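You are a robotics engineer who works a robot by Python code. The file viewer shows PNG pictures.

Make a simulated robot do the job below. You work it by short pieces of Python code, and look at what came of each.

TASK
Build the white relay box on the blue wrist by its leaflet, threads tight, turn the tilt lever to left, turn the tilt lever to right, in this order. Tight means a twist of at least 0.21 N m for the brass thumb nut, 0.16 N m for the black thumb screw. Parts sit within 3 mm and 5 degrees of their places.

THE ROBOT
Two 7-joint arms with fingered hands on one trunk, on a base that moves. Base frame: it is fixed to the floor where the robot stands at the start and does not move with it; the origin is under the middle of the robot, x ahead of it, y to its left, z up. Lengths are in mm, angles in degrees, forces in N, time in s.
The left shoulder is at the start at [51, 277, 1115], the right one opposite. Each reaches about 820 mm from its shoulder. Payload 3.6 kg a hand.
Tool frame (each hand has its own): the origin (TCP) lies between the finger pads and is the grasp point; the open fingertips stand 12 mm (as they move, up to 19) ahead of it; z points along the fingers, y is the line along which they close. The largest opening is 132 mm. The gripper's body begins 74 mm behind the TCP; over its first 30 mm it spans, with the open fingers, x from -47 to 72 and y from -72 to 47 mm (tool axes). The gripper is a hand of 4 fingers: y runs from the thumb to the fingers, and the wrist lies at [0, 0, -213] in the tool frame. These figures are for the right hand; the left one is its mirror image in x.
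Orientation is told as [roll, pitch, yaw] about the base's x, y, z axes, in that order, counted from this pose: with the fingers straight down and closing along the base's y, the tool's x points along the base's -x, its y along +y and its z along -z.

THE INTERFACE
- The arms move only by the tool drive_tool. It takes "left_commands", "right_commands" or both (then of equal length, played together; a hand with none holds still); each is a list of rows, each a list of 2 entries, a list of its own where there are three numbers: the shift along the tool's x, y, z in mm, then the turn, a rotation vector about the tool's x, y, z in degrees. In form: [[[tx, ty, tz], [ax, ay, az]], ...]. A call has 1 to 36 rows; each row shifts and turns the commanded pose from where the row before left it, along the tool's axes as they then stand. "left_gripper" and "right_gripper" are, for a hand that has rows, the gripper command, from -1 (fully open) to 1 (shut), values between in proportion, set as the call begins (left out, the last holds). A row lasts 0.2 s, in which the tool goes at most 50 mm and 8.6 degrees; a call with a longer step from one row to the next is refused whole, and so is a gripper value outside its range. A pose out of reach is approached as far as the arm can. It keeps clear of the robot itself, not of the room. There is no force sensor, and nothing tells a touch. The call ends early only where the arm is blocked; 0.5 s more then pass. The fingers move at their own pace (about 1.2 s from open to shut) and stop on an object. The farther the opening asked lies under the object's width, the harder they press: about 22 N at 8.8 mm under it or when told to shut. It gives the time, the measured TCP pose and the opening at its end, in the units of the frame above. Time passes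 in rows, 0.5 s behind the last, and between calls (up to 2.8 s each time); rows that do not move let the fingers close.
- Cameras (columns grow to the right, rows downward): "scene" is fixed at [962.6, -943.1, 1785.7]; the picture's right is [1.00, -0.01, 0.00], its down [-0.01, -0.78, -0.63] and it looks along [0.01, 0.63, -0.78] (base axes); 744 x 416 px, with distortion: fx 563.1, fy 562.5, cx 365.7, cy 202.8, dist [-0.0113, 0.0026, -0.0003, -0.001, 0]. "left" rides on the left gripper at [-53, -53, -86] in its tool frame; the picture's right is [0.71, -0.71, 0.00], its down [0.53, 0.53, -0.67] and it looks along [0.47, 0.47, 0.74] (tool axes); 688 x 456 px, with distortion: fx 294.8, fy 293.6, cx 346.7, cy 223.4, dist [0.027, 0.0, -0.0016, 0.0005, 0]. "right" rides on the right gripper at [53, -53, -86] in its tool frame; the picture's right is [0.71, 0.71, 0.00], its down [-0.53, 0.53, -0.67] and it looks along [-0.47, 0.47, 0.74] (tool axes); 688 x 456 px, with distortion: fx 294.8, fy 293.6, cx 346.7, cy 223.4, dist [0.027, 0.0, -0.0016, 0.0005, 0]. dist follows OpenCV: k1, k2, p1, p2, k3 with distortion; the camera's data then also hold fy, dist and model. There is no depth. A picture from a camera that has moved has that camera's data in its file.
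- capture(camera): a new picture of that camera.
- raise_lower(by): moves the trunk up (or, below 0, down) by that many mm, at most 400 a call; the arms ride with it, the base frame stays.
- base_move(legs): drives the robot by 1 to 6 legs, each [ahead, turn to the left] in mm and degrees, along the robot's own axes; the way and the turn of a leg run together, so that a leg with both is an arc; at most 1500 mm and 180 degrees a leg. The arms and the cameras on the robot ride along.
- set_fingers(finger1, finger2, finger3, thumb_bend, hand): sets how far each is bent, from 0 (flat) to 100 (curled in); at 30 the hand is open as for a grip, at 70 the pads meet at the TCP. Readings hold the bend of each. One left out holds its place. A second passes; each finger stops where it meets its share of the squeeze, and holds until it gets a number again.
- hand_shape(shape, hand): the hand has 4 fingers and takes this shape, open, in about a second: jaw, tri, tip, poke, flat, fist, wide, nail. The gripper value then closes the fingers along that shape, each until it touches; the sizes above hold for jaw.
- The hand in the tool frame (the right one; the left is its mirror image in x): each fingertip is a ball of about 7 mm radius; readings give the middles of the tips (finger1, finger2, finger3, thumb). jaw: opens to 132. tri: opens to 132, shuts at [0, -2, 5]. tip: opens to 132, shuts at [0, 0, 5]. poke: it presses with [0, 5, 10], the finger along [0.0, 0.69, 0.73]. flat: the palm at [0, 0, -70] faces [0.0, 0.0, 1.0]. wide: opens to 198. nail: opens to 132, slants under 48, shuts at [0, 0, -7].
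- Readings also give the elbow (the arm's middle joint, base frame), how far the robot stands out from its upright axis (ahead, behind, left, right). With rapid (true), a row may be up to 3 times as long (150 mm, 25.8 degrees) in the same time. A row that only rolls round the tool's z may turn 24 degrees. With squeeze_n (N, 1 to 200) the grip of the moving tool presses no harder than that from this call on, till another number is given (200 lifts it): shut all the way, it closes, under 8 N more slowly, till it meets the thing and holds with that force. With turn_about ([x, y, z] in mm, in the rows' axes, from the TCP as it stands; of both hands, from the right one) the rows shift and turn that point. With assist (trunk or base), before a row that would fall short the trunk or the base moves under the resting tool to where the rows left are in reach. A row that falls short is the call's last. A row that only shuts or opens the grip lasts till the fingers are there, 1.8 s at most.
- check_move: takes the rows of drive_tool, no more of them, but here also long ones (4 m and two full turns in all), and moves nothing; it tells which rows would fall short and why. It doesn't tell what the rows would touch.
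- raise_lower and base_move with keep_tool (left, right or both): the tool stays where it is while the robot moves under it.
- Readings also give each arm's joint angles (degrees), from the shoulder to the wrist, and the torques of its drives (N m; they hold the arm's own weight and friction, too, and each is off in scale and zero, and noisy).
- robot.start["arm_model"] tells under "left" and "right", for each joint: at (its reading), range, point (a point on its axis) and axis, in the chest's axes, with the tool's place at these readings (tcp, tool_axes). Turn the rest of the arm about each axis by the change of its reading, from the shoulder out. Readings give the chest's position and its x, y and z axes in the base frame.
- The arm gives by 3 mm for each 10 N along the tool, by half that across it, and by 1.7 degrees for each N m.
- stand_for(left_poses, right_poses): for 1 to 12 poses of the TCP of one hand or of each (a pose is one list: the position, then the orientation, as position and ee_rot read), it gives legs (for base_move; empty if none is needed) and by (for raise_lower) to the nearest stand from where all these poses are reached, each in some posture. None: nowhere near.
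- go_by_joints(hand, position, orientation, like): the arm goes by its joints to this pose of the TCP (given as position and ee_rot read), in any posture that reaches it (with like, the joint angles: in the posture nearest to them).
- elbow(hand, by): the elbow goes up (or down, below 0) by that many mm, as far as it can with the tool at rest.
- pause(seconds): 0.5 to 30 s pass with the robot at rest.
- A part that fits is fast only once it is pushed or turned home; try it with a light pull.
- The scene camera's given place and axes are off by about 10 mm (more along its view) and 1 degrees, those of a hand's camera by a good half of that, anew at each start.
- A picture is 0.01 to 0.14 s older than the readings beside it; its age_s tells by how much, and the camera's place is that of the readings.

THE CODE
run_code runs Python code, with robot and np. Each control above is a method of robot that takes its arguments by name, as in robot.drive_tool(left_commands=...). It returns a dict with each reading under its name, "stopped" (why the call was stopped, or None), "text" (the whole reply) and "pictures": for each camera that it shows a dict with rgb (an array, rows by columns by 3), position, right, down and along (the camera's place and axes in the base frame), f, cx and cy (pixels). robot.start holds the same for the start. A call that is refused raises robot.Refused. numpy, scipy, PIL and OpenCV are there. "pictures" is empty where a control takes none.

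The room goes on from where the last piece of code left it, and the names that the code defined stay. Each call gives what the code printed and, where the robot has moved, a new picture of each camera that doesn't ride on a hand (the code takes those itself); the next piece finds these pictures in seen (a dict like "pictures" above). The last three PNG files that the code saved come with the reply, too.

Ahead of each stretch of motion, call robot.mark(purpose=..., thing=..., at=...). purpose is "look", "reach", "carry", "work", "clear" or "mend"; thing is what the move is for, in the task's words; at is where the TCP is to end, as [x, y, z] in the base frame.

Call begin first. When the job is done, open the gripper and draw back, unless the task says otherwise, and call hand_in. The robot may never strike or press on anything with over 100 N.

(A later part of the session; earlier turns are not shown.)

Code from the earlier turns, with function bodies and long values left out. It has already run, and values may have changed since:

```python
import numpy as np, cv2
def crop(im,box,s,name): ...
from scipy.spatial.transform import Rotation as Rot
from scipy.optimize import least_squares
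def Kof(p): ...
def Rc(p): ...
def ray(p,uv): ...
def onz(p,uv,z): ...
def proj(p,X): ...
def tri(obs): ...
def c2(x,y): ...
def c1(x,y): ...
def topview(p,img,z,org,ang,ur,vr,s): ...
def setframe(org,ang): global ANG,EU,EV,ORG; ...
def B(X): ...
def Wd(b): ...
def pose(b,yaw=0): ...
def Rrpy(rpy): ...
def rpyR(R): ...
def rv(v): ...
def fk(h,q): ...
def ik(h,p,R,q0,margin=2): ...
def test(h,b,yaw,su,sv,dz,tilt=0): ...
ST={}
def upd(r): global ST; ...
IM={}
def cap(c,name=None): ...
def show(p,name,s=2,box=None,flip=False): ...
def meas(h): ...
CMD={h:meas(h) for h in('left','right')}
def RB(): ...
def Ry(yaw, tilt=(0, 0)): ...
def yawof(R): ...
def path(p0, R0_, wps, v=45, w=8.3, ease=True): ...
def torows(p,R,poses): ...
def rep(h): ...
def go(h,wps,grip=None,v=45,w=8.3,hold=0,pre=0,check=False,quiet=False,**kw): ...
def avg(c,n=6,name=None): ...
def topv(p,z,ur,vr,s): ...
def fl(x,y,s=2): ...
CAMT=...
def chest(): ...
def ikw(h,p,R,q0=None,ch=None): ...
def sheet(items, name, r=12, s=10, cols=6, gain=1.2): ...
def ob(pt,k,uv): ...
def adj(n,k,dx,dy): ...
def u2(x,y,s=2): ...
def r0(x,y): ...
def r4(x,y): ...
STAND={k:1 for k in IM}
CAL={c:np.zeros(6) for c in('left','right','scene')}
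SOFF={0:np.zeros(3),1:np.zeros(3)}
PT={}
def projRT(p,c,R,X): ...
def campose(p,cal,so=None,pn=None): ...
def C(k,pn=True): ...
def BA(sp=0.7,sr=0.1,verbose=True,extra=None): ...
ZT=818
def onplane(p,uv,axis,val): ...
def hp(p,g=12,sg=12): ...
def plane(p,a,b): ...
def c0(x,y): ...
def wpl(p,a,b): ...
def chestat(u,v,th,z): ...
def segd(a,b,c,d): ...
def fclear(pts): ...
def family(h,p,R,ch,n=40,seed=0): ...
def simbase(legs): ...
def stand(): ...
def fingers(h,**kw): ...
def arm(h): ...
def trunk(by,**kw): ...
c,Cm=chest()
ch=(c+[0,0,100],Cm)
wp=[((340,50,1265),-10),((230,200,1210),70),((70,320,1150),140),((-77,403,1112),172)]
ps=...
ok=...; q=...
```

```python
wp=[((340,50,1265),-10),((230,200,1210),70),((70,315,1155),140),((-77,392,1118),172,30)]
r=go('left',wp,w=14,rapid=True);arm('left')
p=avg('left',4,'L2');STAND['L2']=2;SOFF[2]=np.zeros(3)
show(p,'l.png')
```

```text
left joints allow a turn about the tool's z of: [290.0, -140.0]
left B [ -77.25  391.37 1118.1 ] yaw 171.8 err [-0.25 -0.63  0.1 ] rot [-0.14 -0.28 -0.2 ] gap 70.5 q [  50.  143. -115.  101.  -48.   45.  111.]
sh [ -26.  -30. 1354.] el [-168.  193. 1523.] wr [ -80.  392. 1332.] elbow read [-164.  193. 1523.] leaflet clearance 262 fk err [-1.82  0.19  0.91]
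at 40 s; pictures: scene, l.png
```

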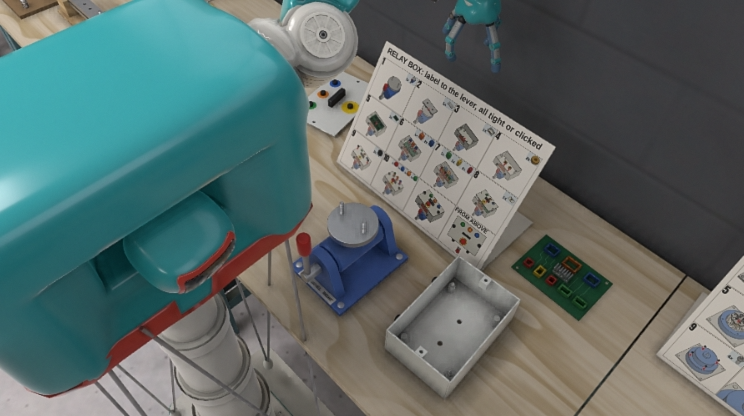

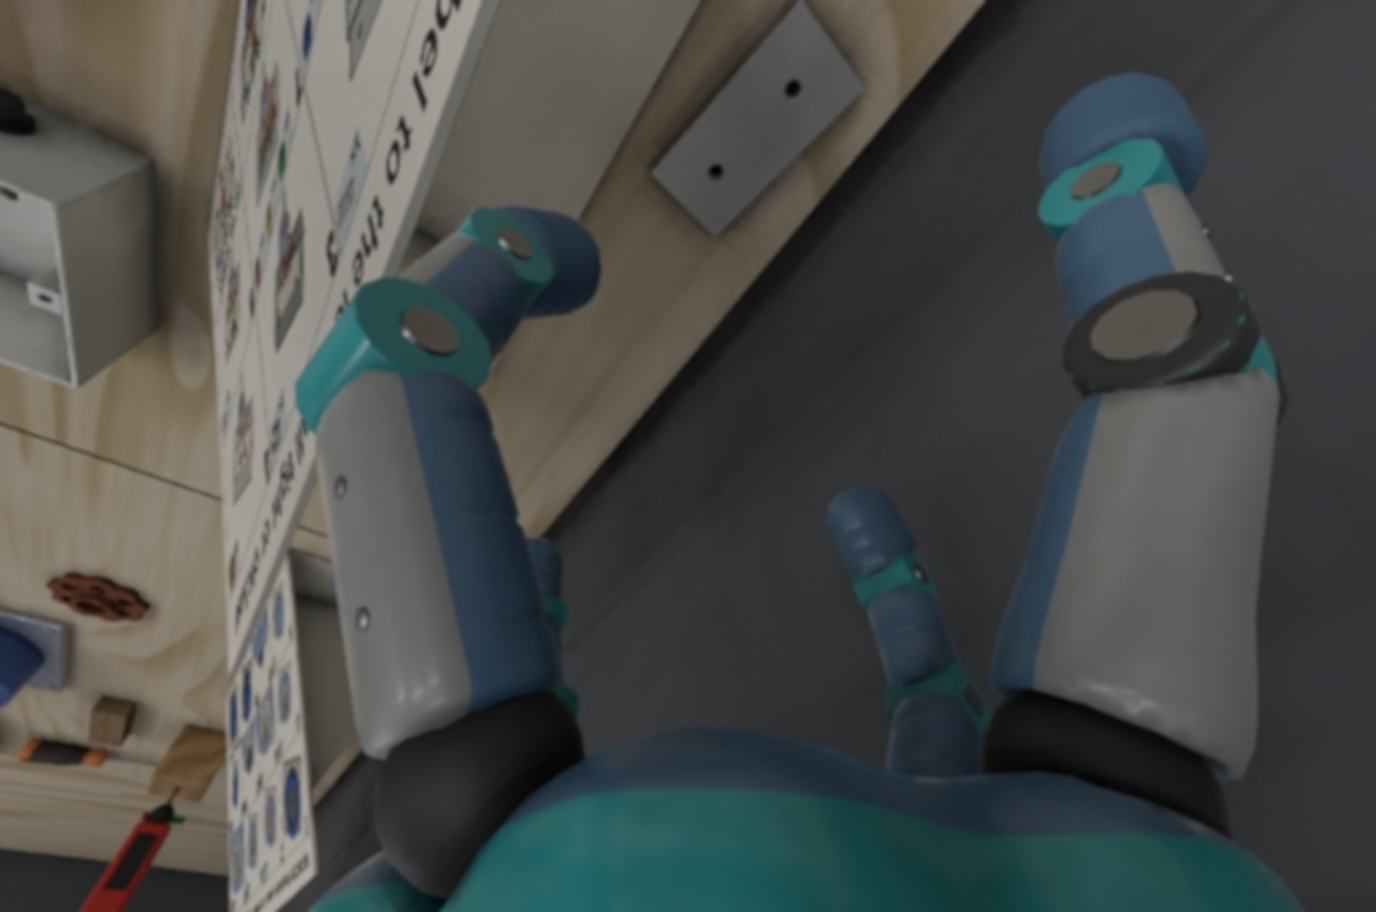

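```python
MOUNT={'right':np.array([53.3,-53.4,-86.2]),'left':np.array([-52.2,-52.1,-85.2])}
def toolcam(p):
    # the camera in the tool frame
    h=p['cam'];R=CAMT[h][1];U,_,Vt=np.linalg.svd(R);R=U@Vt
    c=MOUNT[h]+R@CAL[h][:3];R=R@rv(np.radians(CAL[h][3:]))
    q=dict(p);q.update(position=c,right=R[:,0],down=R[:,1],along=R[:,2]);q.pop('_R',None);return q
def tpl(p,uv,axis,val):
    o,d=ray(toolcam(p),uv);return o+d*(val-o[axis])/d[axis]
p=IM['L2']
for w in(-9,-11):
    print('f1 mid pin',tpl(p,u2(430,330),1,w),'distal pin',tpl(p,u2(512,243),1,w+1),'f3 mid pin',tpl(p,u2(972,697),1,w),'distal',tpl(p,u2(921,573),1,w+1))
    print('open f1',tpl(IM['L1'],u2(415,325),1,w),tpl(IM['L1'],u2(413,170),1,w+1),'f3',tpl(IM['L1'],u2(972,690),1,w),tpl(IM['L1'],u2(957,608),1,w+1),'thumb',tpl(IM['L1'],u2(1136,327),0,w-2),tpl(IM['L1'],u2(1115,168),0,w+1))
c=C('L2')
for n,uv,z in[('FR',(651,174),8),('BR',(717,237),8),('BL',(866,89),8),('FL',(803,1),8),('h1',(716,171),8),('h2',(793,88),8),('wall',(985,0),0),('wall',(545,535),0),('strut',(702,0),2),('strut',(583,213),2),('boxBL',(53,203),76),('boxBR',(76,387),76),('bossB',(44,297),75)]:print(n,B(onz(c,u2(*uv),ZT+z)))
for uv in[(497,0),(420,215)]:print('leaftop',B(onz(c,u2(*uv),1078)))
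```

```text
f1 mid pin [-56.56  -9.   -35.01] distal pin [-53.75  -8.    -5.88] f3 mid pin [ 63.12  -9.   -34.56] distal [61.   -8.   -4.92]
open f1 [-57.99  -9.   -35.74] [-68.53  -8.    -7.64] f3 [ 64.46  -9.   -32.65] [76.47 -8.   -7.31] thumb [-11.   -61.27 -41.69] [ -8.   -71.72 -13.76]
f1 mid pin [-56.69 -11.   -37.53] distal pin [-54.01 -10.    -9.63] f3 mid pin [ 57.57 -11.   -37.09] distal [ 55.67 -10.    -8.71]
open f1 [-58.07 -11.   -38.22] [-68.14 -10.   -11.31] f3 [ 58.85 -11.   -35.27] [ 70.45 -10.   -11.  ] thumb [-13.   -60.94 -43.7 ] [-10.   -71.01 -16.74]
FR [-24.02 386.09 826.  ]
BR [-17.76 442.62 826.  ]
BL [-132.91  456.99  826.  ]
FL [-139.91  401.89  826.  ]
h1 [-49.41 416.79 826.  ]
h2 [-109.16  424.19  826.  ]
wall [-195.66  478.58  818.  ]
wall [341.17 498.71 818.  ]
strut [-108.9   360.53  820.  ]
strut [ 24.61 364.88 820.  ]
boxBL [158.3  140.49 894.  ]
boxBR [297.86 153.6  894.  ]
bossB [229.98 136.32 893.  ]
leaftop [-107.87  318.69 1078.  ]
leaftop [ -62.53  320.58 1078.  ]
at 40 s; pictures: none, as the robot has not moved
```

```python
fingers('left',finger1=37,finger2=37,finger3=37,thumb_bend=37)
wp=[((-74,406,1075),127.7),((-72,410,930),127.7,35)]
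go('left',wp+[((-72,416,830),127.7)],check=True)
r=go('left',wp);arm('left')
p=avg('left',4,'L3');STAND['L3']=2
show(p,'l.png')
```

```text
left bend [37.0, 36.0, 37.0, 36.0] tips [[-60.8, 0.2, 5.6], [0.0, 63.2, 6.1], [60.8, 0.0, 5.6], [0.7, -60.7, 6.7]] gap 71.3
14 every row is in reach
left fingertips at the last pose, as now bent (base frame): [[1142.0, 4.0, 823.0], [1191.0, -69.0, 823.0], [1262.0, -18.0, 823.0], [1212.0, 53.0, 823.0]]
left joints allow a turn about the tool's z of: [200.0, -160.0]
left B [-71.04 411.51 927.4 ] yaw 127.7 err [ 0.96  1.51 -2.6 ] rot [-0.3 -0.1  0. ] gap 71.3 q [  39.  102. -137.   82.   23.   23.   14.]
sh [ -29.  -30. 1353.] el [ -31.  281. 1397.] wr [ -74.  411. 1142.] elbow read [ -27.  279. 1396.] leaflet clearance 109 fk err [-1.87 -1.58  2.2 ]
at 44 s; pictures: scene, l.png
```

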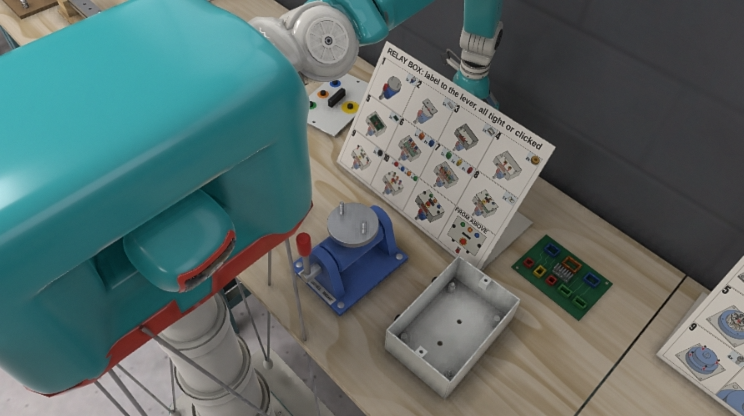

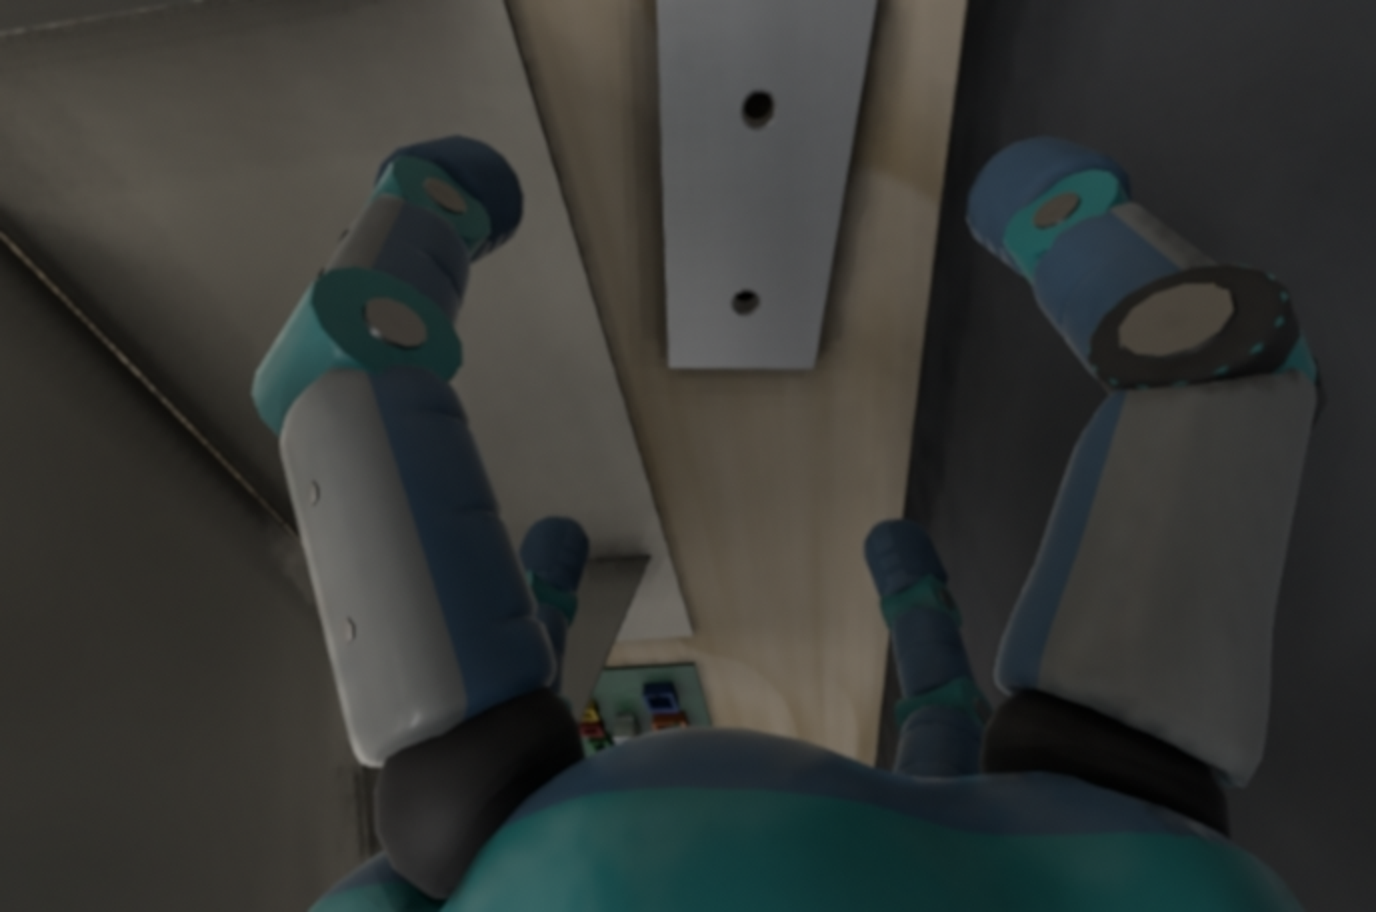

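```python
def blob(p,uv,r=8,dark=True,ch=None,frac=0.5):
    a=np.asarray(p['rgb'],np.float32);g=a.mean(2) if ch is None else a@np.array(ch,np.float32)
    s=4;T=2*r*s;M=np.array([[1/s,0,uv[0]-(T/2-.5)/s],[0,1/s,uv[1]-(T/2-.5)/s]])
    t=cv2.warpAffine(g,M,(T,T),flags=cv2.INTER_CUBIC|cv2.WARP_INVERSE_MAP);t=t if dark else -t
    bg=np.median(np.r_[t[0],t[-1],t[:,0],t[:,-1]]);c=t[T//4:3*T//4,T//4:3*T//4];m=(t<bg+(c.min()-bg)*frac).astype(np.uint8)
    n,lab=cv2.connectedComponents(m);iy,ix=np.unravel_index(c.argmin(),c.shape);ys,xs=np.nonzero(lab==lab[iy+T//4,ix+T//4])
    return M@np.array([xs.mean(),ys.mean(),1])
new={'ph1':[('R4',r4(393,378)),('L2',blob(IM['L2'],u2(716,171),frac=.3)),('L3',blob(IM['L3'],u2(746,302),12,frac=.25))],'ph2':[('R4',r4(430,250)),('L2',blob(IM['L2'],u2(793,88),frac=.3)),('L3',blob(IM['L3'],u2(758,108),16,frac=.25))],
'pFR':[('R4',r4(215,357)),('L2',u2(651,174)),('L3',u2(669,369))],'pBR':[('R4',r4(513,530)),('L2',u2(717,237)),('L3',u2(815,369))],'pBL':[('R4',r4(568,275)),('L2',u2(866,89))],
'footBR':[('L3',u2(693,637))],'pcbBL':[('L3',u2(695,662))],'boxBL':[('L2',u2(53,203))],'boxBR':[('L2',u2(76,387))],'bossB':[('L2',u2(44,297))]}
def addobs(new,name='c1.png',**kw):
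    L=[]
    for n,l in new.items():
        for k,uv in l: ob(n,k,uv);L.append((n+' '+k,IM[k],uv))
    sheet(L,name,**kw)
addobs(new)
BA(verbose=2)
```

```text
cost 40.76213947374055
left [-5.26 -0.91 -6.66 -0.1  -0.47 -0.58] +- [1.82 1.62 1.72 0.18 0.22 0.17]
right [ 5.05 -6.3   9.3   0.08  0.14  0.29] +- [1.47 1.72 1.61 0.15 0.14 0.15]
scene [  5.63  -1.33 -14.56  -0.48  -0.01  -1.  ] +- [3.19 3.34 3.17 0.15 0.16 0.14]
{0: array([-4.18,  0.11,  0.1 ]), 1: array([0., 0., 0.]), 2: array([ 0.54, -2.3 ,  0.11])}
L1 [ 0.28  0.01  0.38  0.02  0.01 -0.01] rms 0.15 []
L2 [ 0.15 -0.01  0.01  0.   -0.01  0.02] rms 0.21 []
L3 [-0.13 -0.06 -0.26  0.01  0.02  0.  ] rms 0.20 []
R0 [-0.13  0.   -0.21  0.01  0.01  0.01] rms 0.11 []
R1 [ 0.05 -0.13 -0.42 -0.01  0.04 -0.05] rms 0.20 []
R2 [-0.35  0.36  0.35  0.03 -0.04  0.01] rms 0.22 []
R3 [ 0.39 -0.43 -0.39 -0.08 -0.05  0.04] rms 0.21 []
R4 [-0.28  0.28  0.52  0.06  0.04  0.02] rms 0.31 []
S [ 0. -0.  0. -0. -0.  0.] rms 0.23 []
pcbFL [224.23 243.81 819.72] [1.2 1.3 2.2]
pcbFR [388.14 245.74 819.18] [1.5 1.5 2.2]
pcbBL [222.41 364.25 818.96] [1.3 1.4 2.1]
pcbBR [386.3  365.76 820.44] [1.9 1.8 2.6]
boxBL [160.91 140.34 893.42] [1.1 1.1 1.9]
boxBR [299.33 154.31 893.87] [1.3 1.2 1.9]
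boxFR [319.45 -54.8  893.04] [1.4 1.5 2. ]
boxFL [180.65 -67.8  891.73] [1.4 1.8 2.6]
holeB [237.12  72.76 820.51] [1.3 1.2 2.1]
holeF [242.96  13.34 820.48] [1.3 1.3 2.1]
bossB [231.32 136.75 893.04] [1.2 1.1 1.9]
bossF [249.13 -50.87 891.98] [1.4 1.9 2.9]
footBR [184.88 367.08 820.89] [1.2 1.4 2.1]
wbBR [ 60.05  84.76 829.54] [1.1 1.2 2.2]
wbFR [ 64.09 -75.63 828.34] [1.4 1.9 2.9]
leafTR [ 184.27  331.06 1079.94] [1.8 3.3 2.6]
nutA [-388.77 -131.4   853.16] [2.  1.9 2.4]
nutB [-251.46 -111.85  852.18] [1.7 1.6 2.2]
trayFLs [-442.89 -142.09  839.74] [2.2 2.1 2.6]
trayBRs [-172.7    13.23  838.77] [1.4 1.4 2.5]
lidholeB [-411.44  385.6   826.21] [1.9 5.9 6.2]
lidholeF [-364.78  199.96  829.47] [1.8 2.3 2.6]
lidY [-345.7   301.75  835.5 ] [1.6 2.3 2.7]
lidBlue [-442.01  332.24  836.14] [1.8 2.8 2.9]
lidOr [-429.39  281.46  835.51] [1.8 2.5 2.7]
studL [-29.44  10.35 982.39] [1.1 1.1 1.9]
studR [ 30.35  12.04 981.84] [1.4 1.3 2.1]
wbFL [-59.71 -81.43 828.59] [1.5 1.4 2.4]
orTop [-333.84  -12.45  870.84] [1.7 1.7 2.2]
ph1 [-47.4  415.34 826.39] [1.4 1.8 2.3]
ph2 [-107.04  422.61  826.36] [1.5 1.9 2.4]
pFR [-22.19 384.26 826.45] [1.3 1.7 2.2]
pBR [-16.35 440.1  827.16] [1.4 1.8 2.2]
pBL [-130.95  454.79  826.99] [1.6 2.  2.5]
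at 44 s; pictures: c1.png
```

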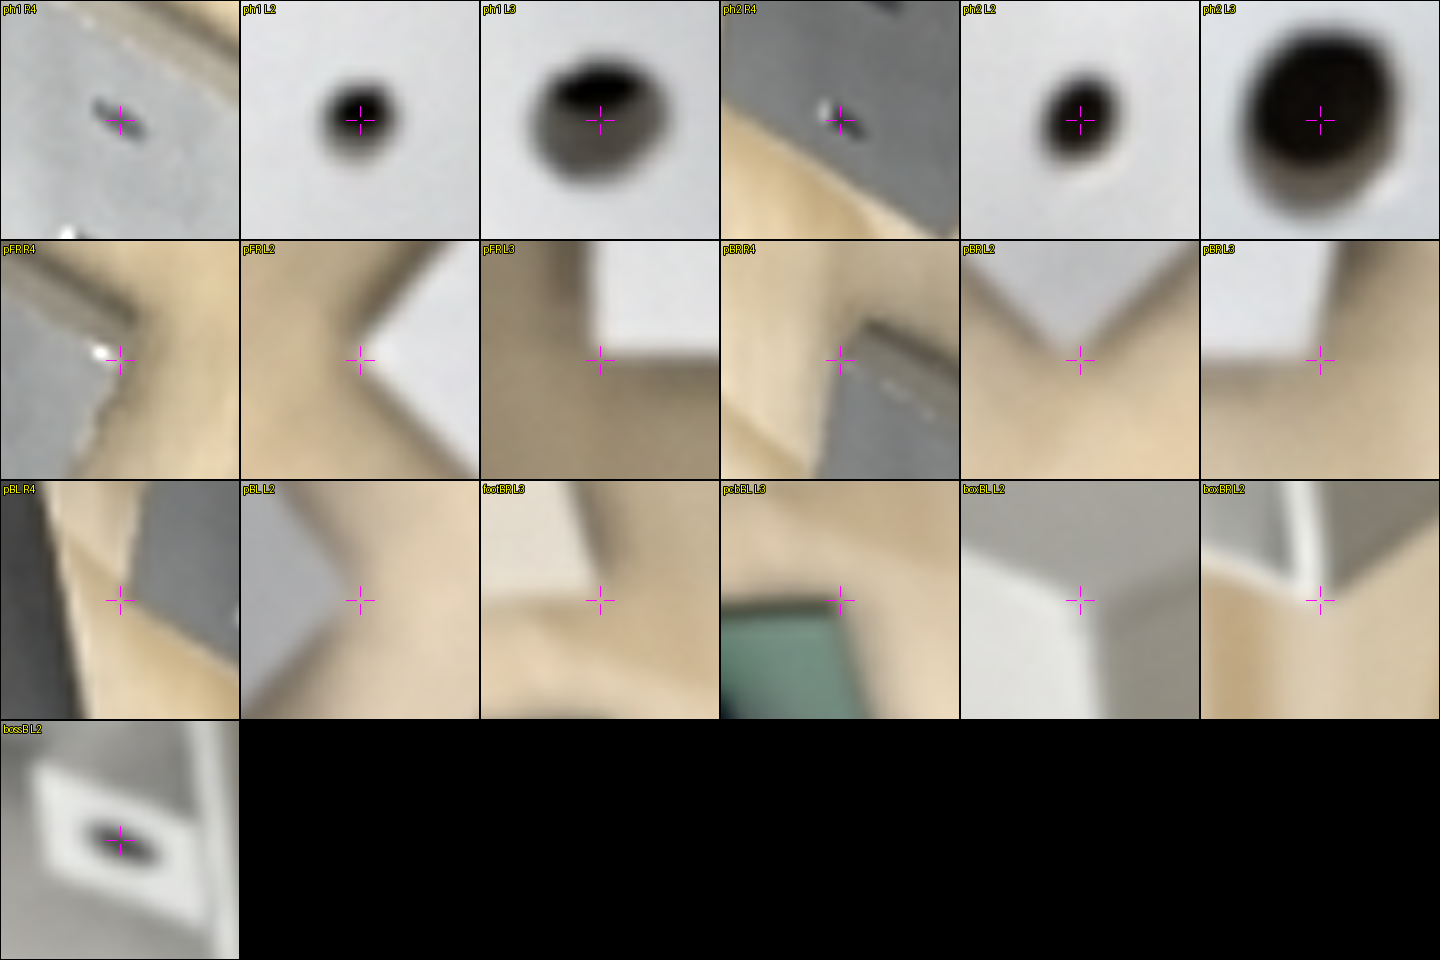

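```python
FP={'L1':{'d1':u2(413,170),'dt':u2(1115,168),'d3':u2(957,608),'m1':u2(415,325),'m3':u2(972,690)},
    'R1':{'d1':u2(1052,167),'dt':u2(183,168),'d3':u2(408,657),'d2':u2(916,655),'m1':u2(1077,372),'m3':u2(375,783)},
    'L3':{'d1':u2(446,196),'dt':u2(1057,211),'m1':u2(396,321)}}
sheet([(k+n,IM[k],uv) for k in FP for n,uv in FP[k].items()],'c1.png',r=30,s=4)
sheet([('tipR3',IM['R1'],u2(455,612)),('tipR2',IM['R1'],u2(885,612)),('tipL3',IM['L1'],u2(923,572)),('tipL3_2',IM['L3'],u2(555,550)),('tipL3_3',IM['L3'],u2(898,550)),('L2_3',IM['L2'],u2(862,520))],'c2.png',r=30,s=8,cols=3)
```

```text
at 44 s; pictures: c1.png, c2.png
```

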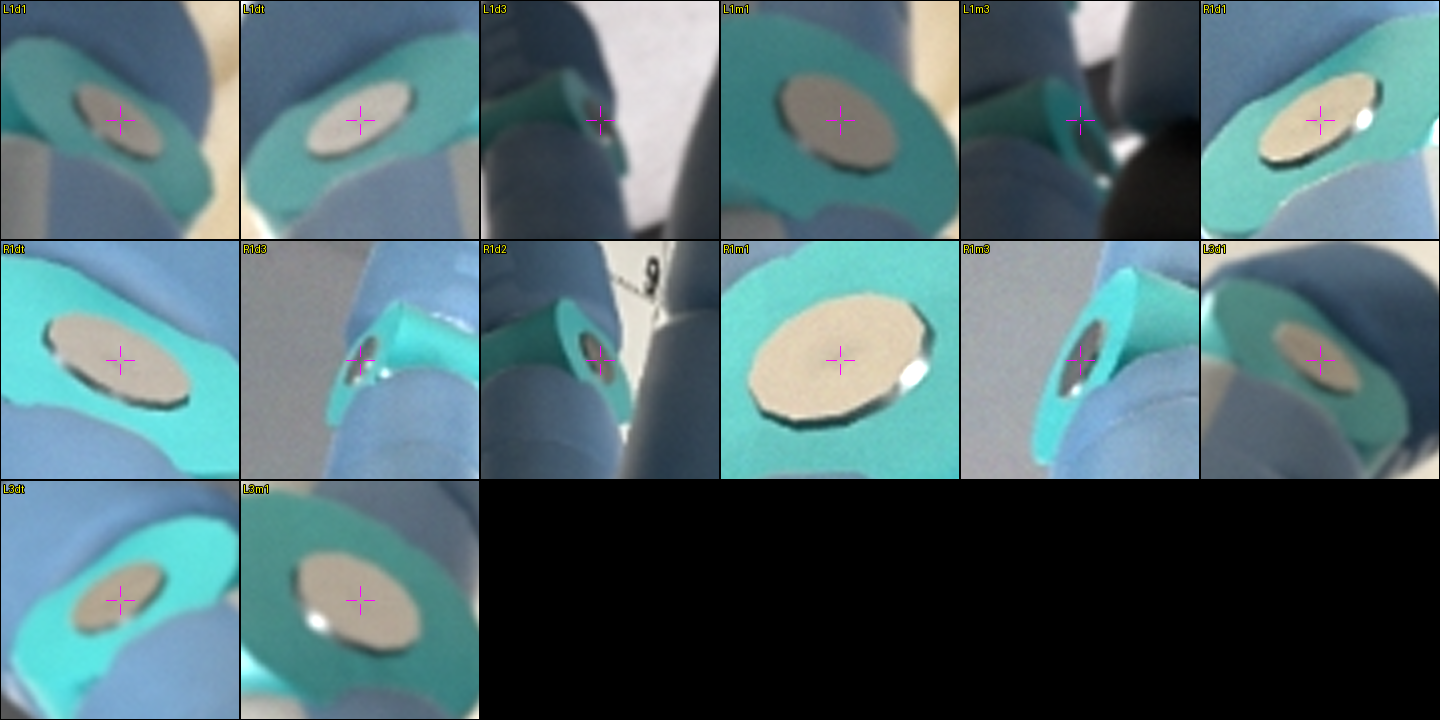

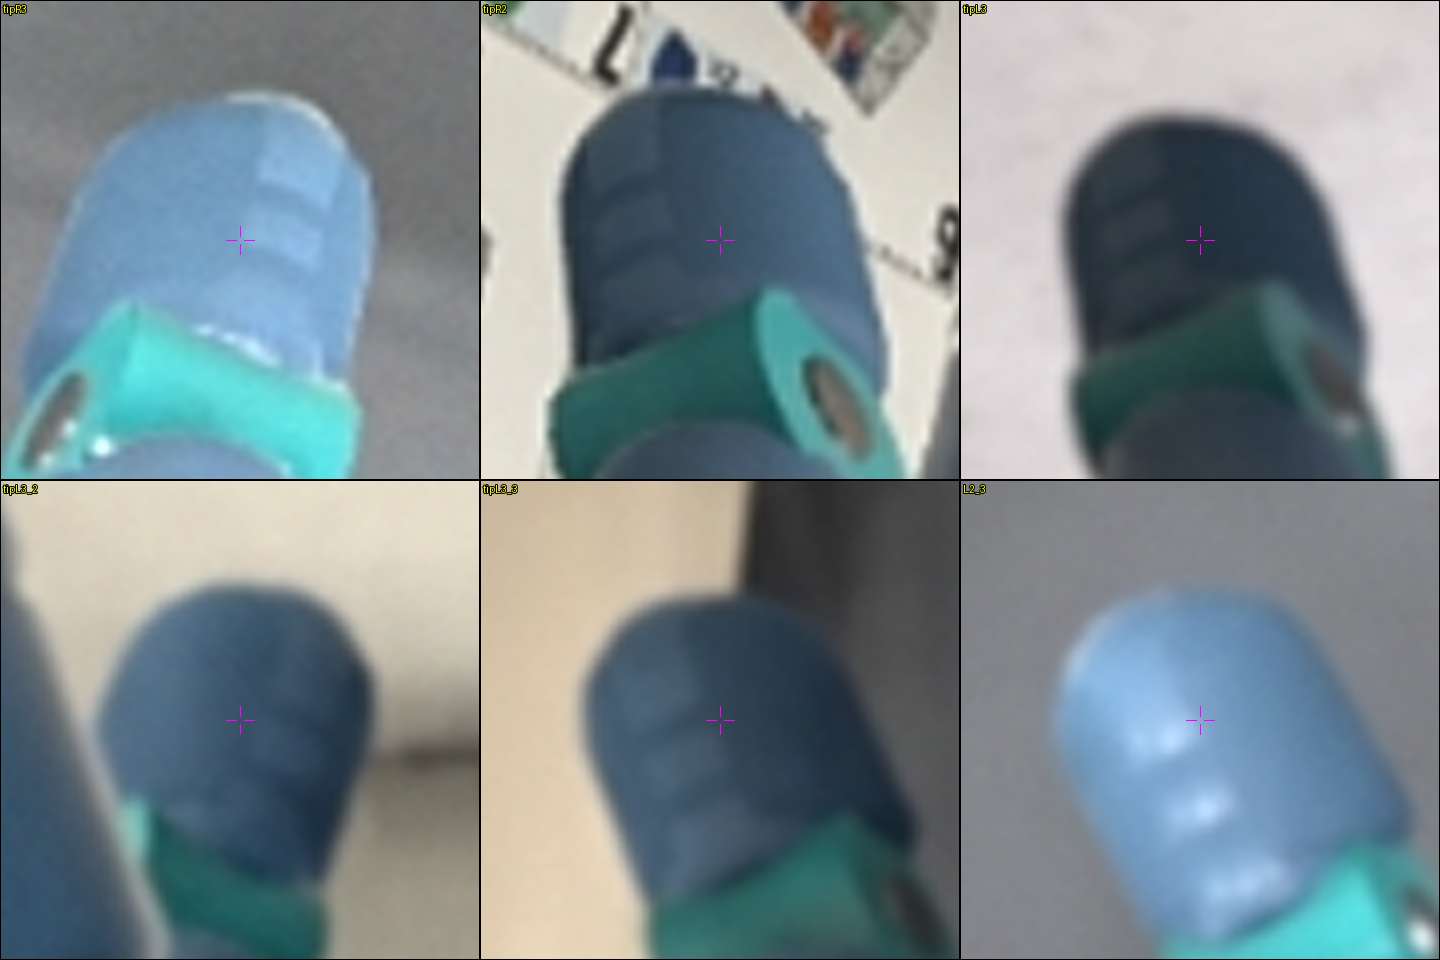

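```python
PINS={'d':[('L1','1',u2(412.5,171)),('L1','t',u2(1115,167.5)),('L1','3',u2(956,607)),('R1','1',u2(1052,166)),('R1','t',u2(182,167)),('R1','3',u2(408,657)),('R1','2',u2(915,654))],
      'm':[('L1','1',u2(414,325)),('L1','3',u2(978,705)),('R1','1',u2(1076,370)),('R1','3',u2(376,782))]}
TIPS=[('R1',2,u2(452,606)),('R1',1,u2(881,607)),('L1',2,u2(921,573)),('L3',1,u2(555,548)),('L3',2,u2(896,551)),('L2',2,u2(862,521))]
def canon(h,f):
    s=1 if h=='right' else -1
    return np.array({'1':[[s,0,0],[0,-1,0],[0,0,1]],'3':[[-s,0,0],[0,-1,0],[0,0,1]],'t':[[0,-1,0],[s,0,0],[0,0,1]],'2':[[0,1,0],[s,0,0],[0,0,1]]}[f],float)
_nr={}
def nray(k,uv):
    key=(k,tuple(uv))
    if key not in _nr:
        p=IM[k];n=cv2.undistortPoints(np.array([[uv]],float),Kof(p),np.array(p['dist'],float))[0,0];d=np.r_[n,1];_nr[key]=d/np.linalg.norm(d)
    return _nr[key]
for h in CAMT:
    U,_,Vt=np.linalg.svd(CAMT[h][1]);CAMT[h]=(CAMT[h][0],U@Vt)
def fingres(X,cal,show_=False):
    out=[];cp={h:(MOUNT[h]+CAMT[h][1]@cal[h][:3],CAMT[h][1]@rv(np.radians(cal[h][3:]))) for h in CAMT}
    for nm,l in PINS.items():
        A=np.zeros((3,3));b=np.zeros(3);rs=[]
        for k,f,uv in l:
            h=IM[k]['cam'];Q=canon(h,f);o=Q@cp[h][0];d=Q@cp[h][1]@nray(k,uv);M=np.eye(3)-np.outer(d,d);A+=M;b+=M@o;rs.append((o,M))
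        x=np.linalg.solve(A,b);e=[M@(x-o) for o,M in rs];out+=list(np.ravel(e)/0.6)
        if show_:print(nm,x,np.linalg.norm(e,axis=1))
    for k,i,uv in TIPS:
        h=IM[k]['cam'];d=cp[h][1]@nray(k,uv);e=(np.eye(3)-np.outer(d,d))@(IM[k]['tips'][i]-cp[h][0]);out+=list(e/2.0)
        if show_:print(k,i,e)
    return out
BA(extra=fingres);fingres(None,CAL,True)
def tocmd(X,s):
    so=SOFF[s];return rv([0,0,-np.radians(so[2])])@(np.array(X)-ORG-[so[0],so[1],0])+ORG
for n in('ph1','ph2','pFR','pBR','pBL','footBR','pcbFL','holeB'):print(n,B(tocmd(PT[n],2)))
c=C('L3')
for uv in[(967,0),(905,520),(878,760)]:print('wall',B(tocmd(onz(c,u2(*uv),818),2)))
```

```text
cost 43.95580693181157
left [-7.24  0.37 -6.52  0.02 -0.45 -0.39] +- [0.51 0.76 1.11 0.14 0.16 0.13]
right [ 7.16 -5.53  9.88  0.11  0.02  0.41] +- [0.42 0.79 1.01 0.12 0.12 0.11]
scene [  3.12  -2.16 -12.73  -0.5    0.08  -0.87] +- [2.52 2.75 2.29 0.14 0.14 0.11]
{0: array([-3.47,  0.3 ,  0.12]), 1: array([0., 0., 0.]), 2: array([ 0.72, -1.78,  0.08])}
L1 [ 0.27 -0.04  0.31  0.02  0.01 -0.  ] rms 0.16 []
L2 [-0.16 -0.06 -0.03 -0.01  0.03  0.01] rms 0.21 []
L3 [ 0.18  0.   -0.2   0.01 -0.01  0.01] rms 0.20 []
R0 [-0.11  0.01 -0.26  0.    0.02  0.01] rms 0.11 []
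R1 [ 0.17 -0.58 -0.5  -0.05  0.04 -0.06] rms 0.20 []
R2 [-0.53  0.31  0.39  0.04 -0.03  0.02] rms 0.23 []
R3 [ 0.36 -0.06 -0.38 -0.06 -0.03  0.03] rms 0.22 []
R4 [-0.2   0.42  0.65  0.08  0.04  0.02] rms 0.32 []
S [ 0. -0.  0. -0. -0.  0.] rms 0.23 []
d [ 69.     6.91 -10.82] [0.22 0.28 0.17 0.26 0.23 0.11 0.09]
m [ 58.8    7.57 -37.49] [0.01 0.04 0.01 0.03]
R1 2 [-0.42  0.66 -1.04]
R1 1 [-0.77 -0.2  -0.24]
L1 2 [ 0.18  0.63 -0.59]
L3 1 [ 0.4  -1.04  0.96]
L3 2 [-0.37  0.19  0.37]
L2 2 [ 0.41  0.54 -0.73]
ph1 [-47.98 415.12 827.06]
ph2 [-107.56  422.64  827.05]
pFR [-22.95 383.96 827.11]
pBR [-16.85 439.73 827.87]
pBL [-131.29  454.97  827.71]
footBR [183.4  366.04 821.49]
pcbFL [222.09 242.89 820.3 ]
holeB [234.2  72.1 821.1]
wall [-123.34  479.26  818.  ]
wall [ 88.87 486.88 818.  ]
wall [404.07 496.92 818.  ]
at 44 s; pictures: none, as the robot has not moved
```

```python
ZT=819
def cpose(p):
    h=p['cam'];R=Rc(p)@CAMT[h][1].T;return np.array(p['position'])-R@MOUNT[h],R
LAST={}
def rep(h):
    p_=cap(h);LAST[h]=p_;p,R=cpose(p_);pc,Rc_=CMD[h]
    print(h,'B',B(p),'yaw %.1f'%yawof(R),'err',RB().T@(p-pc),'rot',np.degrees(RB().T@Rot.from_matrix(R@Rc_.T).as_rotvec()),'read',(RB().T@(meas(h)[0]-pc)).round(1),'gap',ST[h+'_finger_gap'],'q',np.array(ST[h+'_joint angles']).round())
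rep('left')
r=go('left',[((-72.8,414.8,865),127.8)],v=25);arm('left')
p=avg('left',4,'L4');STAND['L4']=2
show(p['rgb']*1.5,'l.png')
c=C('L4',False);print(proj(c,[PT['ph1'],PT['ph2']]),[blob(p,uv,16,frac=.25) for uv in proj(c,[PT['ph1'],PT['ph2']])])
```

```text
left B [-72.73 409.67 927.33] yaw 127.7 err [-0.73 -0.33 -2.67] rot [-0.29 -0.22 -0.04] read [ 1.   1.5 -2.6] gap 71.3 q [  39.  102. -137.   82.   23.   23.   14.]
left joints allow a turn about the tool's z of: [240.0, -170.0]
left B [-74.72 416.82 860.95] yaw 127.7 err [-1.92  2.02 -4.05] rot [-0.2  -0.17 -0.11] read [-0.3 -0.6 -3. ] gap 71.3 q [  22.   90. -124.   71.   34.   25.    9.]
sh [ -33.  -29. 1347.] el [ -21.  283. 1327.] wr [ -74.  416. 1075.] elbow read [ -22.  284. 1330.] leaflet clearance 86 fk err [-0.1   0.69  0.15]
[[365.68 214.23]
 [371.78 103.04]] [array([369.57, 210.49]), array([376.91,  97.53])]
at 45 s; pictures: scene, l.png
```

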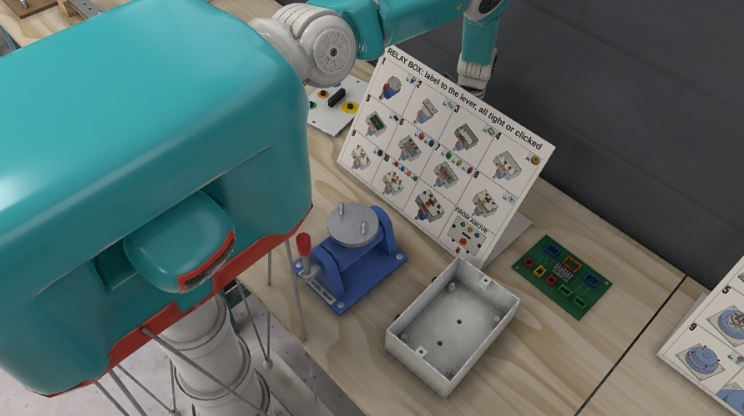

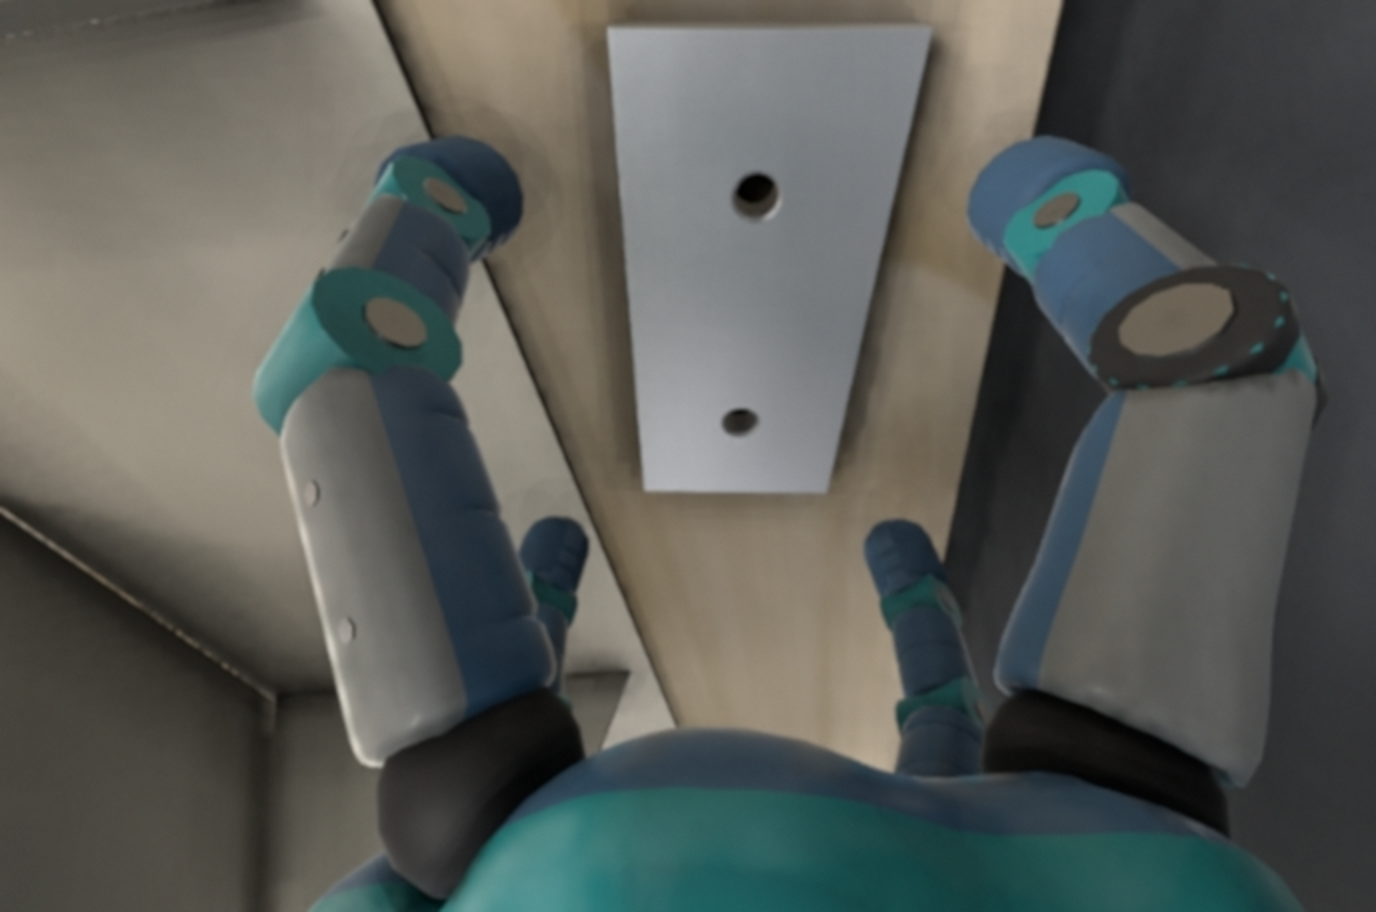

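```python
def tcpcal(h,p,R): # calibrated camera for a TCP pose
    return p+R@(MOUNT[h]+CAMT[h][1]@CAL[h][:3]),R@CAMT[h][1]@rv(np.radians(CAL[h][3:]))
def avgpose(p):
    a,Ra=cpose(p);b,Rb=p['tcp'],Rrpy(p['rot']);return (a+b)/2,Ra@rv(Rot.from_matrix(Ra.T@Rb).as_rotvec()/2)
def camat(p,pos,R):
    c,Rr=tcpcal(p['cam'],pos,R);q=dict(p);q.update(position=c,right=Rr[:,0],down=Rr[:,1],along=Rr[:,2]);q.pop('_R',None);return q
def locate(p,X,uv,sp=3,sr=0.12,quiet=False):
    p0,R0_=avgpose(p);X=np.array(X,float);uv=np.array(uv,float)
    def f(x):
        c,R=tcpcal(p['cam'],p0+x[:3],rv(np.radians(x[3:]))@R0_);return np.r_[(projRT(p,c,R,X)-uv).ravel()/0.5,x[:3]/sp,x[3:]/sr]
    s=least_squares(f,np.zeros(6),loss='soft_l1',f_scale=2);x=s.x
    if not quiet:print('locate: shift',RB().T@x[:3],'rot',x[3:],'res px',(f(x)[:-6]*.5).round(1))
    return p0+x[:3],rv(np.radians(x[3:]))@R0_
p=IM['L4']
uv=[blob(p,u2(740,422),16,frac=.25),blob(p,u2(756,197),20,frac=.2),u2(643,491),u2(828,494),u2(933,24)]
pos,R=locate(p,[PT[n] for n in('ph1','ph2','pFR','pBR','pBL')],uv)
ctr=(PT['ph1']+PT['ph2'])/2
print('hand',B(pos),yawof(R),'plate',B(ctr),'cmd',B(CMD['left'][0]))
c=camat(p,pos,R)
for q_ in[(1063,0),(950,540)]:print('wall',B(onz(c,u2(*q_),819)))
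print('tips',B(pos+p['tips']@R.T))
```

```text
locate: shift [ 2.22 -1.38  0.68] rot [ 0.03  0.03 -0.07] res px [-0.5 -0.4 -1.1 -0.4  0.4  0.6 -0.  -0.4  1.   0.5]
hand [-71.69 414.12 862.16] 127.62530051983606 plate [-76.57 418.1  827.05] cmd [-72.8 414.8 865. ]
wall [-129.21  478.24  819.  ]
wall [ 22.56 483.05 819.  ]
tips [[-119.71  376.81  856.64]
 [ -35.26  366.03  856.53]
 [ -23.52  451.21  856.48]
 [-108.18  462.59  855.18]]
at 45 s; pictures: none, as the robot has not moved
```

```python
def rel(h,d,**kw):
    return go(h,[(B(CMD[h][0])+np.array(d,float),None)],**kw)
rel('left',(0,0.8,-30),v=12,squeeze_n=15);arm('left')
fingers('left',finger1=60,finger2=60,finger3=60,thumb_bend=60)
p=avg('left',3,'L5');STAND['L5']=2
show(p['rgb']*1.3,'l.png')
```

```text
left joints allow a turn about the tool's z of: [240.0, -170.0]
left B [-72.62 417.52 832.6 ] yaw 127.8 err [ 0.18  1.92 -2.4 ] rot [-0.2  -0.21 -0.03] read [ 1.7  1.8 -0.9] gap 71.3 q [  18.   85. -122.   64.   36.   26.   10.]
sh [ -35.  -29. 1347.] el [ -20.  280. 1296.] wr [ -73.  417. 1047.] elbow read [ -14.  279. 1297.] leaflet clearance 75 fk err [-1.63 -1.49 -0.23]
left bend [43.0, 45.0, 47.0, 53.0] tips [[-49.1, -0.5, 6.9], [0.1, 47.6, 7.2], [44.2, 0.0, 6.2], [0.2, -39.6, 7.4]] gap 49.5
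at 47 s; pictures: scene, l.png
```

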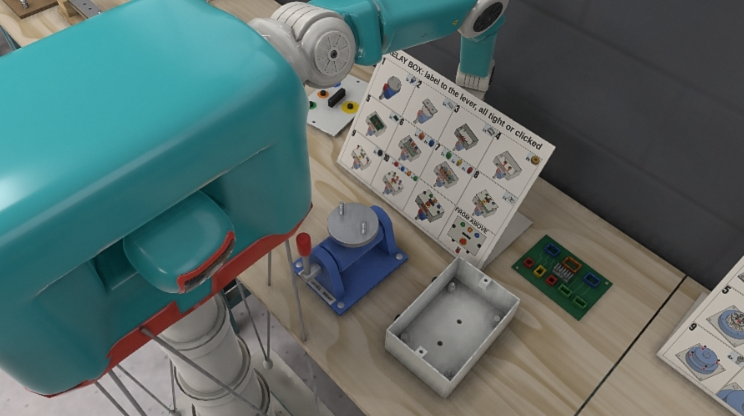

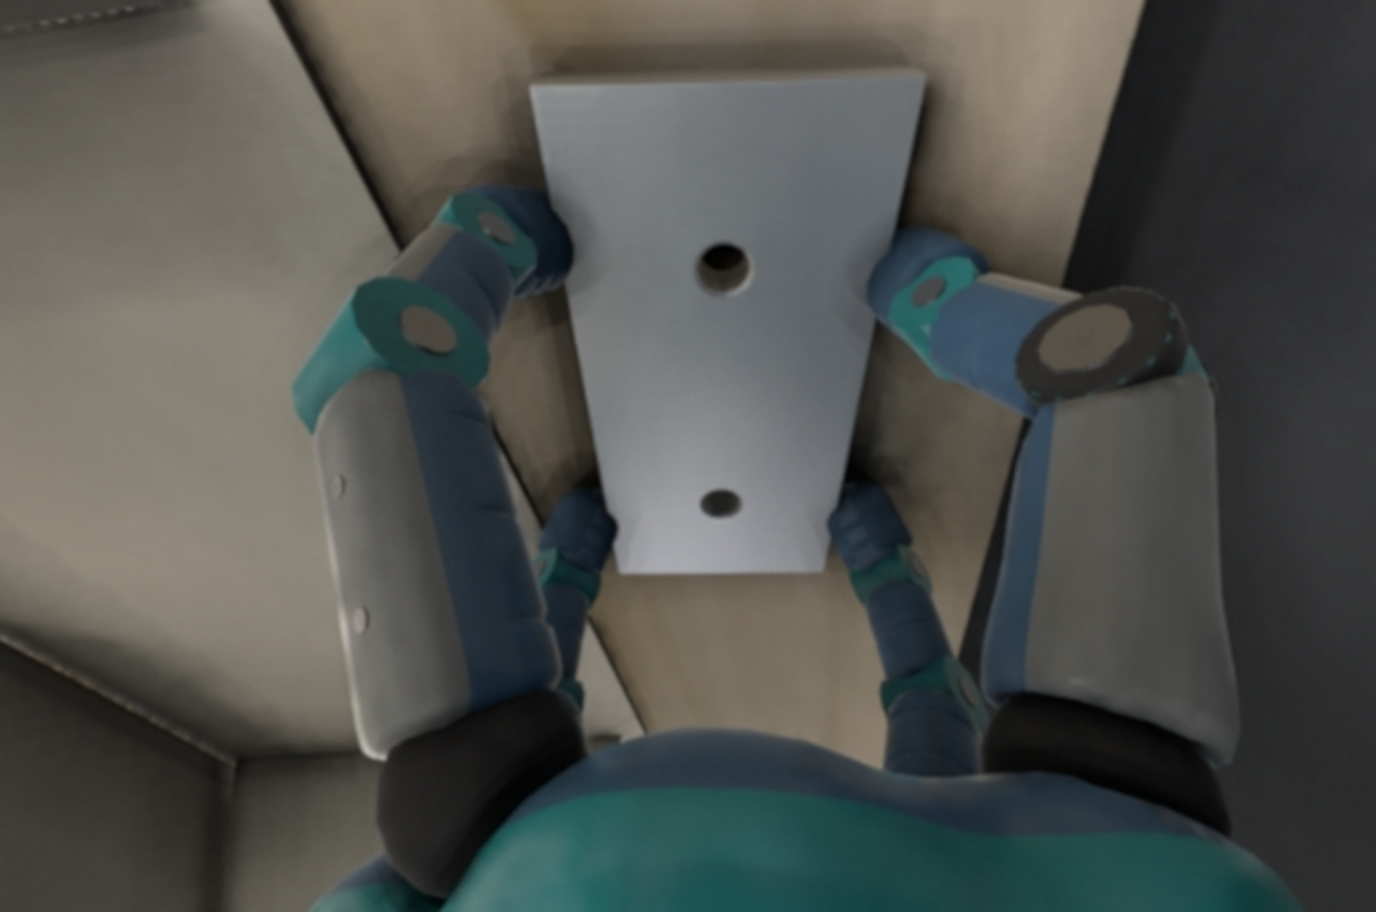

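```python
def pnp(cam,Xo,uv,T0,R0_,prior=None):
    # pose of an object (points Xo) in the frame in which cam is given
    Xo=np.array(Xo,float);uv=np.array(uv,float);c=np.array(cam['position']);Rr=Rc(cam)
    def f(x):
        e=(projRT(cam,c,Rr,Xo@(rv(np.radians(x[3:]))@R0_).T+T0+x[:3])-uv).ravel()
        return e if prior is None else np.r_[e,x*0.5/np.array(prior)]
    s=least_squares(f,np.zeros(6));x=s.x
    return T0+x[:3],rv(np.radians(x[3:]))@R0_,s.fun[:2*len(uv)]
PLATE=np.array([[30,0,0],[-30,0,0],[58,-28,0],[58,28,0],[-58,28,0],[-58,-28,0.]])
def plate_in_hand(p,guess):
    uv=[blob(p,guess[0],16,frac=.25),blob(p,guess[1],24,frac=.2)]+list(guess[2:])
    Rh=Ry(127.7);R0_=Rh.T@RB()@rv([0,0,np.radians(-7.2)])
    T,R,e=pnp(toolcam(p),PLATE,uv,np.array([0,0,5.]),R0_)
    print('plate in tool',T,'normal',R[:,2],'axis',R[:,0],'res',e.round(1));return T,R,uv
g=[u2(720,503),u2(724,268),u2(619,574),u2(824,571),u2(924,70),u2(531,86)]
plate_in_hand(IM['L5'],g)
robot.mark(purpose='carry',thing='grey plate of leaflet step 2',at=list(Wd((0,11,968))))
rel('left',(0,-3,24),v=8)
p=avg('left',3,'L6');STAND['L6']=2
show(p['rgb']*1.3,'l.png');print(ST['left_bend'],ST['left_fingertips'])
```

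```text
plate in tool [-3.27  0.13  7.79] normal [-0.   -0.01 -1.  ] axis [ 0.73  0.69 -0.01] res [ 0.4 -0.3  1.  -0.1  0.1  0.1 -0.   0.1 -0.4  0.7 -0.7 -0.6]
left joints allow a turn about the tool's z of: [240.0, -170.0]
left B [-72.06 413.5  856.88] yaw 127.8 err [ 0.74  0.9  -2.12] rot [-0.14 -0.2  -0.  ] read [ 1.  -0.8 -1.9] gap 49.5 q [  21.   90. -123.   71.   34.   24.    9.]
[43.0, 45.0, 47.0, 53.0] [[-49.1, -0.5, 6.9], [0.1, 47.6, 7.2], [44.9, 0.1, 6.9], [0.2, -39.6, 7.4]]
at 49 s; pictures: scene, l.png
```

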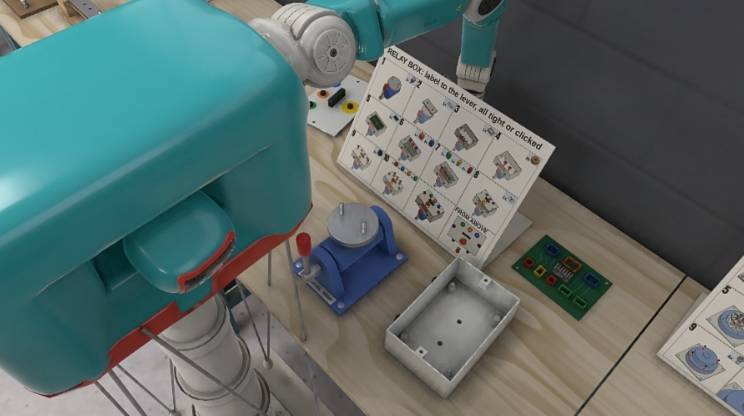

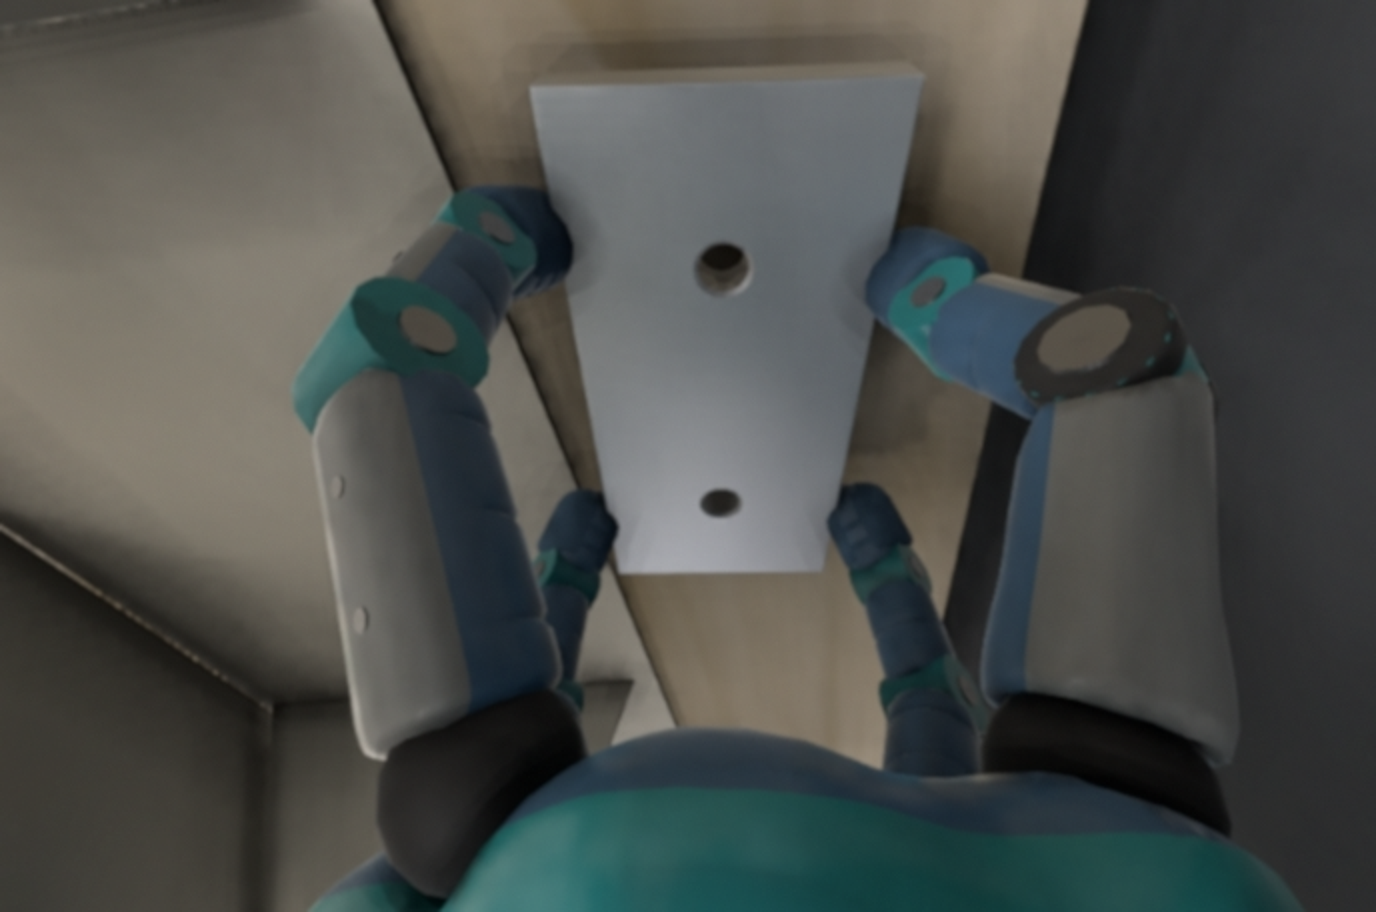

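```python
wp=[((-74,402,1000),127.8,35),((-72,398,1120),127.8,40),((70,315,1150),110),((230,180,1150),85),((315,-10,1140),62),((310,-170,1130),48)]
r=go('left',wp,check=True)
if 'every row is in reach' in r['text']:
    go('left',wp[:2]);arm('left')
    go('left',wp[2:]);print(ST['left_bend'])
    show(cap('left'),'l.png',1)
```

```text
27 left hand would fall short: row 24, 25, 26, 27 (row 24: joint 1, 2 at its end (1 is at the shoulder); short by 34.0 mm and 3.0 degrees; another posture of the arm reaches the last pose; with assist the robot looks for a place from which the rows are in reach)
left fingertips at the last pose, as now bent (base frame): [[1022.0, -632.0, 1123.0], [974.0, -682.0, 1123.0], [1022.0, -726.0, 1123.0], [1062.0, -682.0, 1123.0]]
at 49 s; pictures: scene
```

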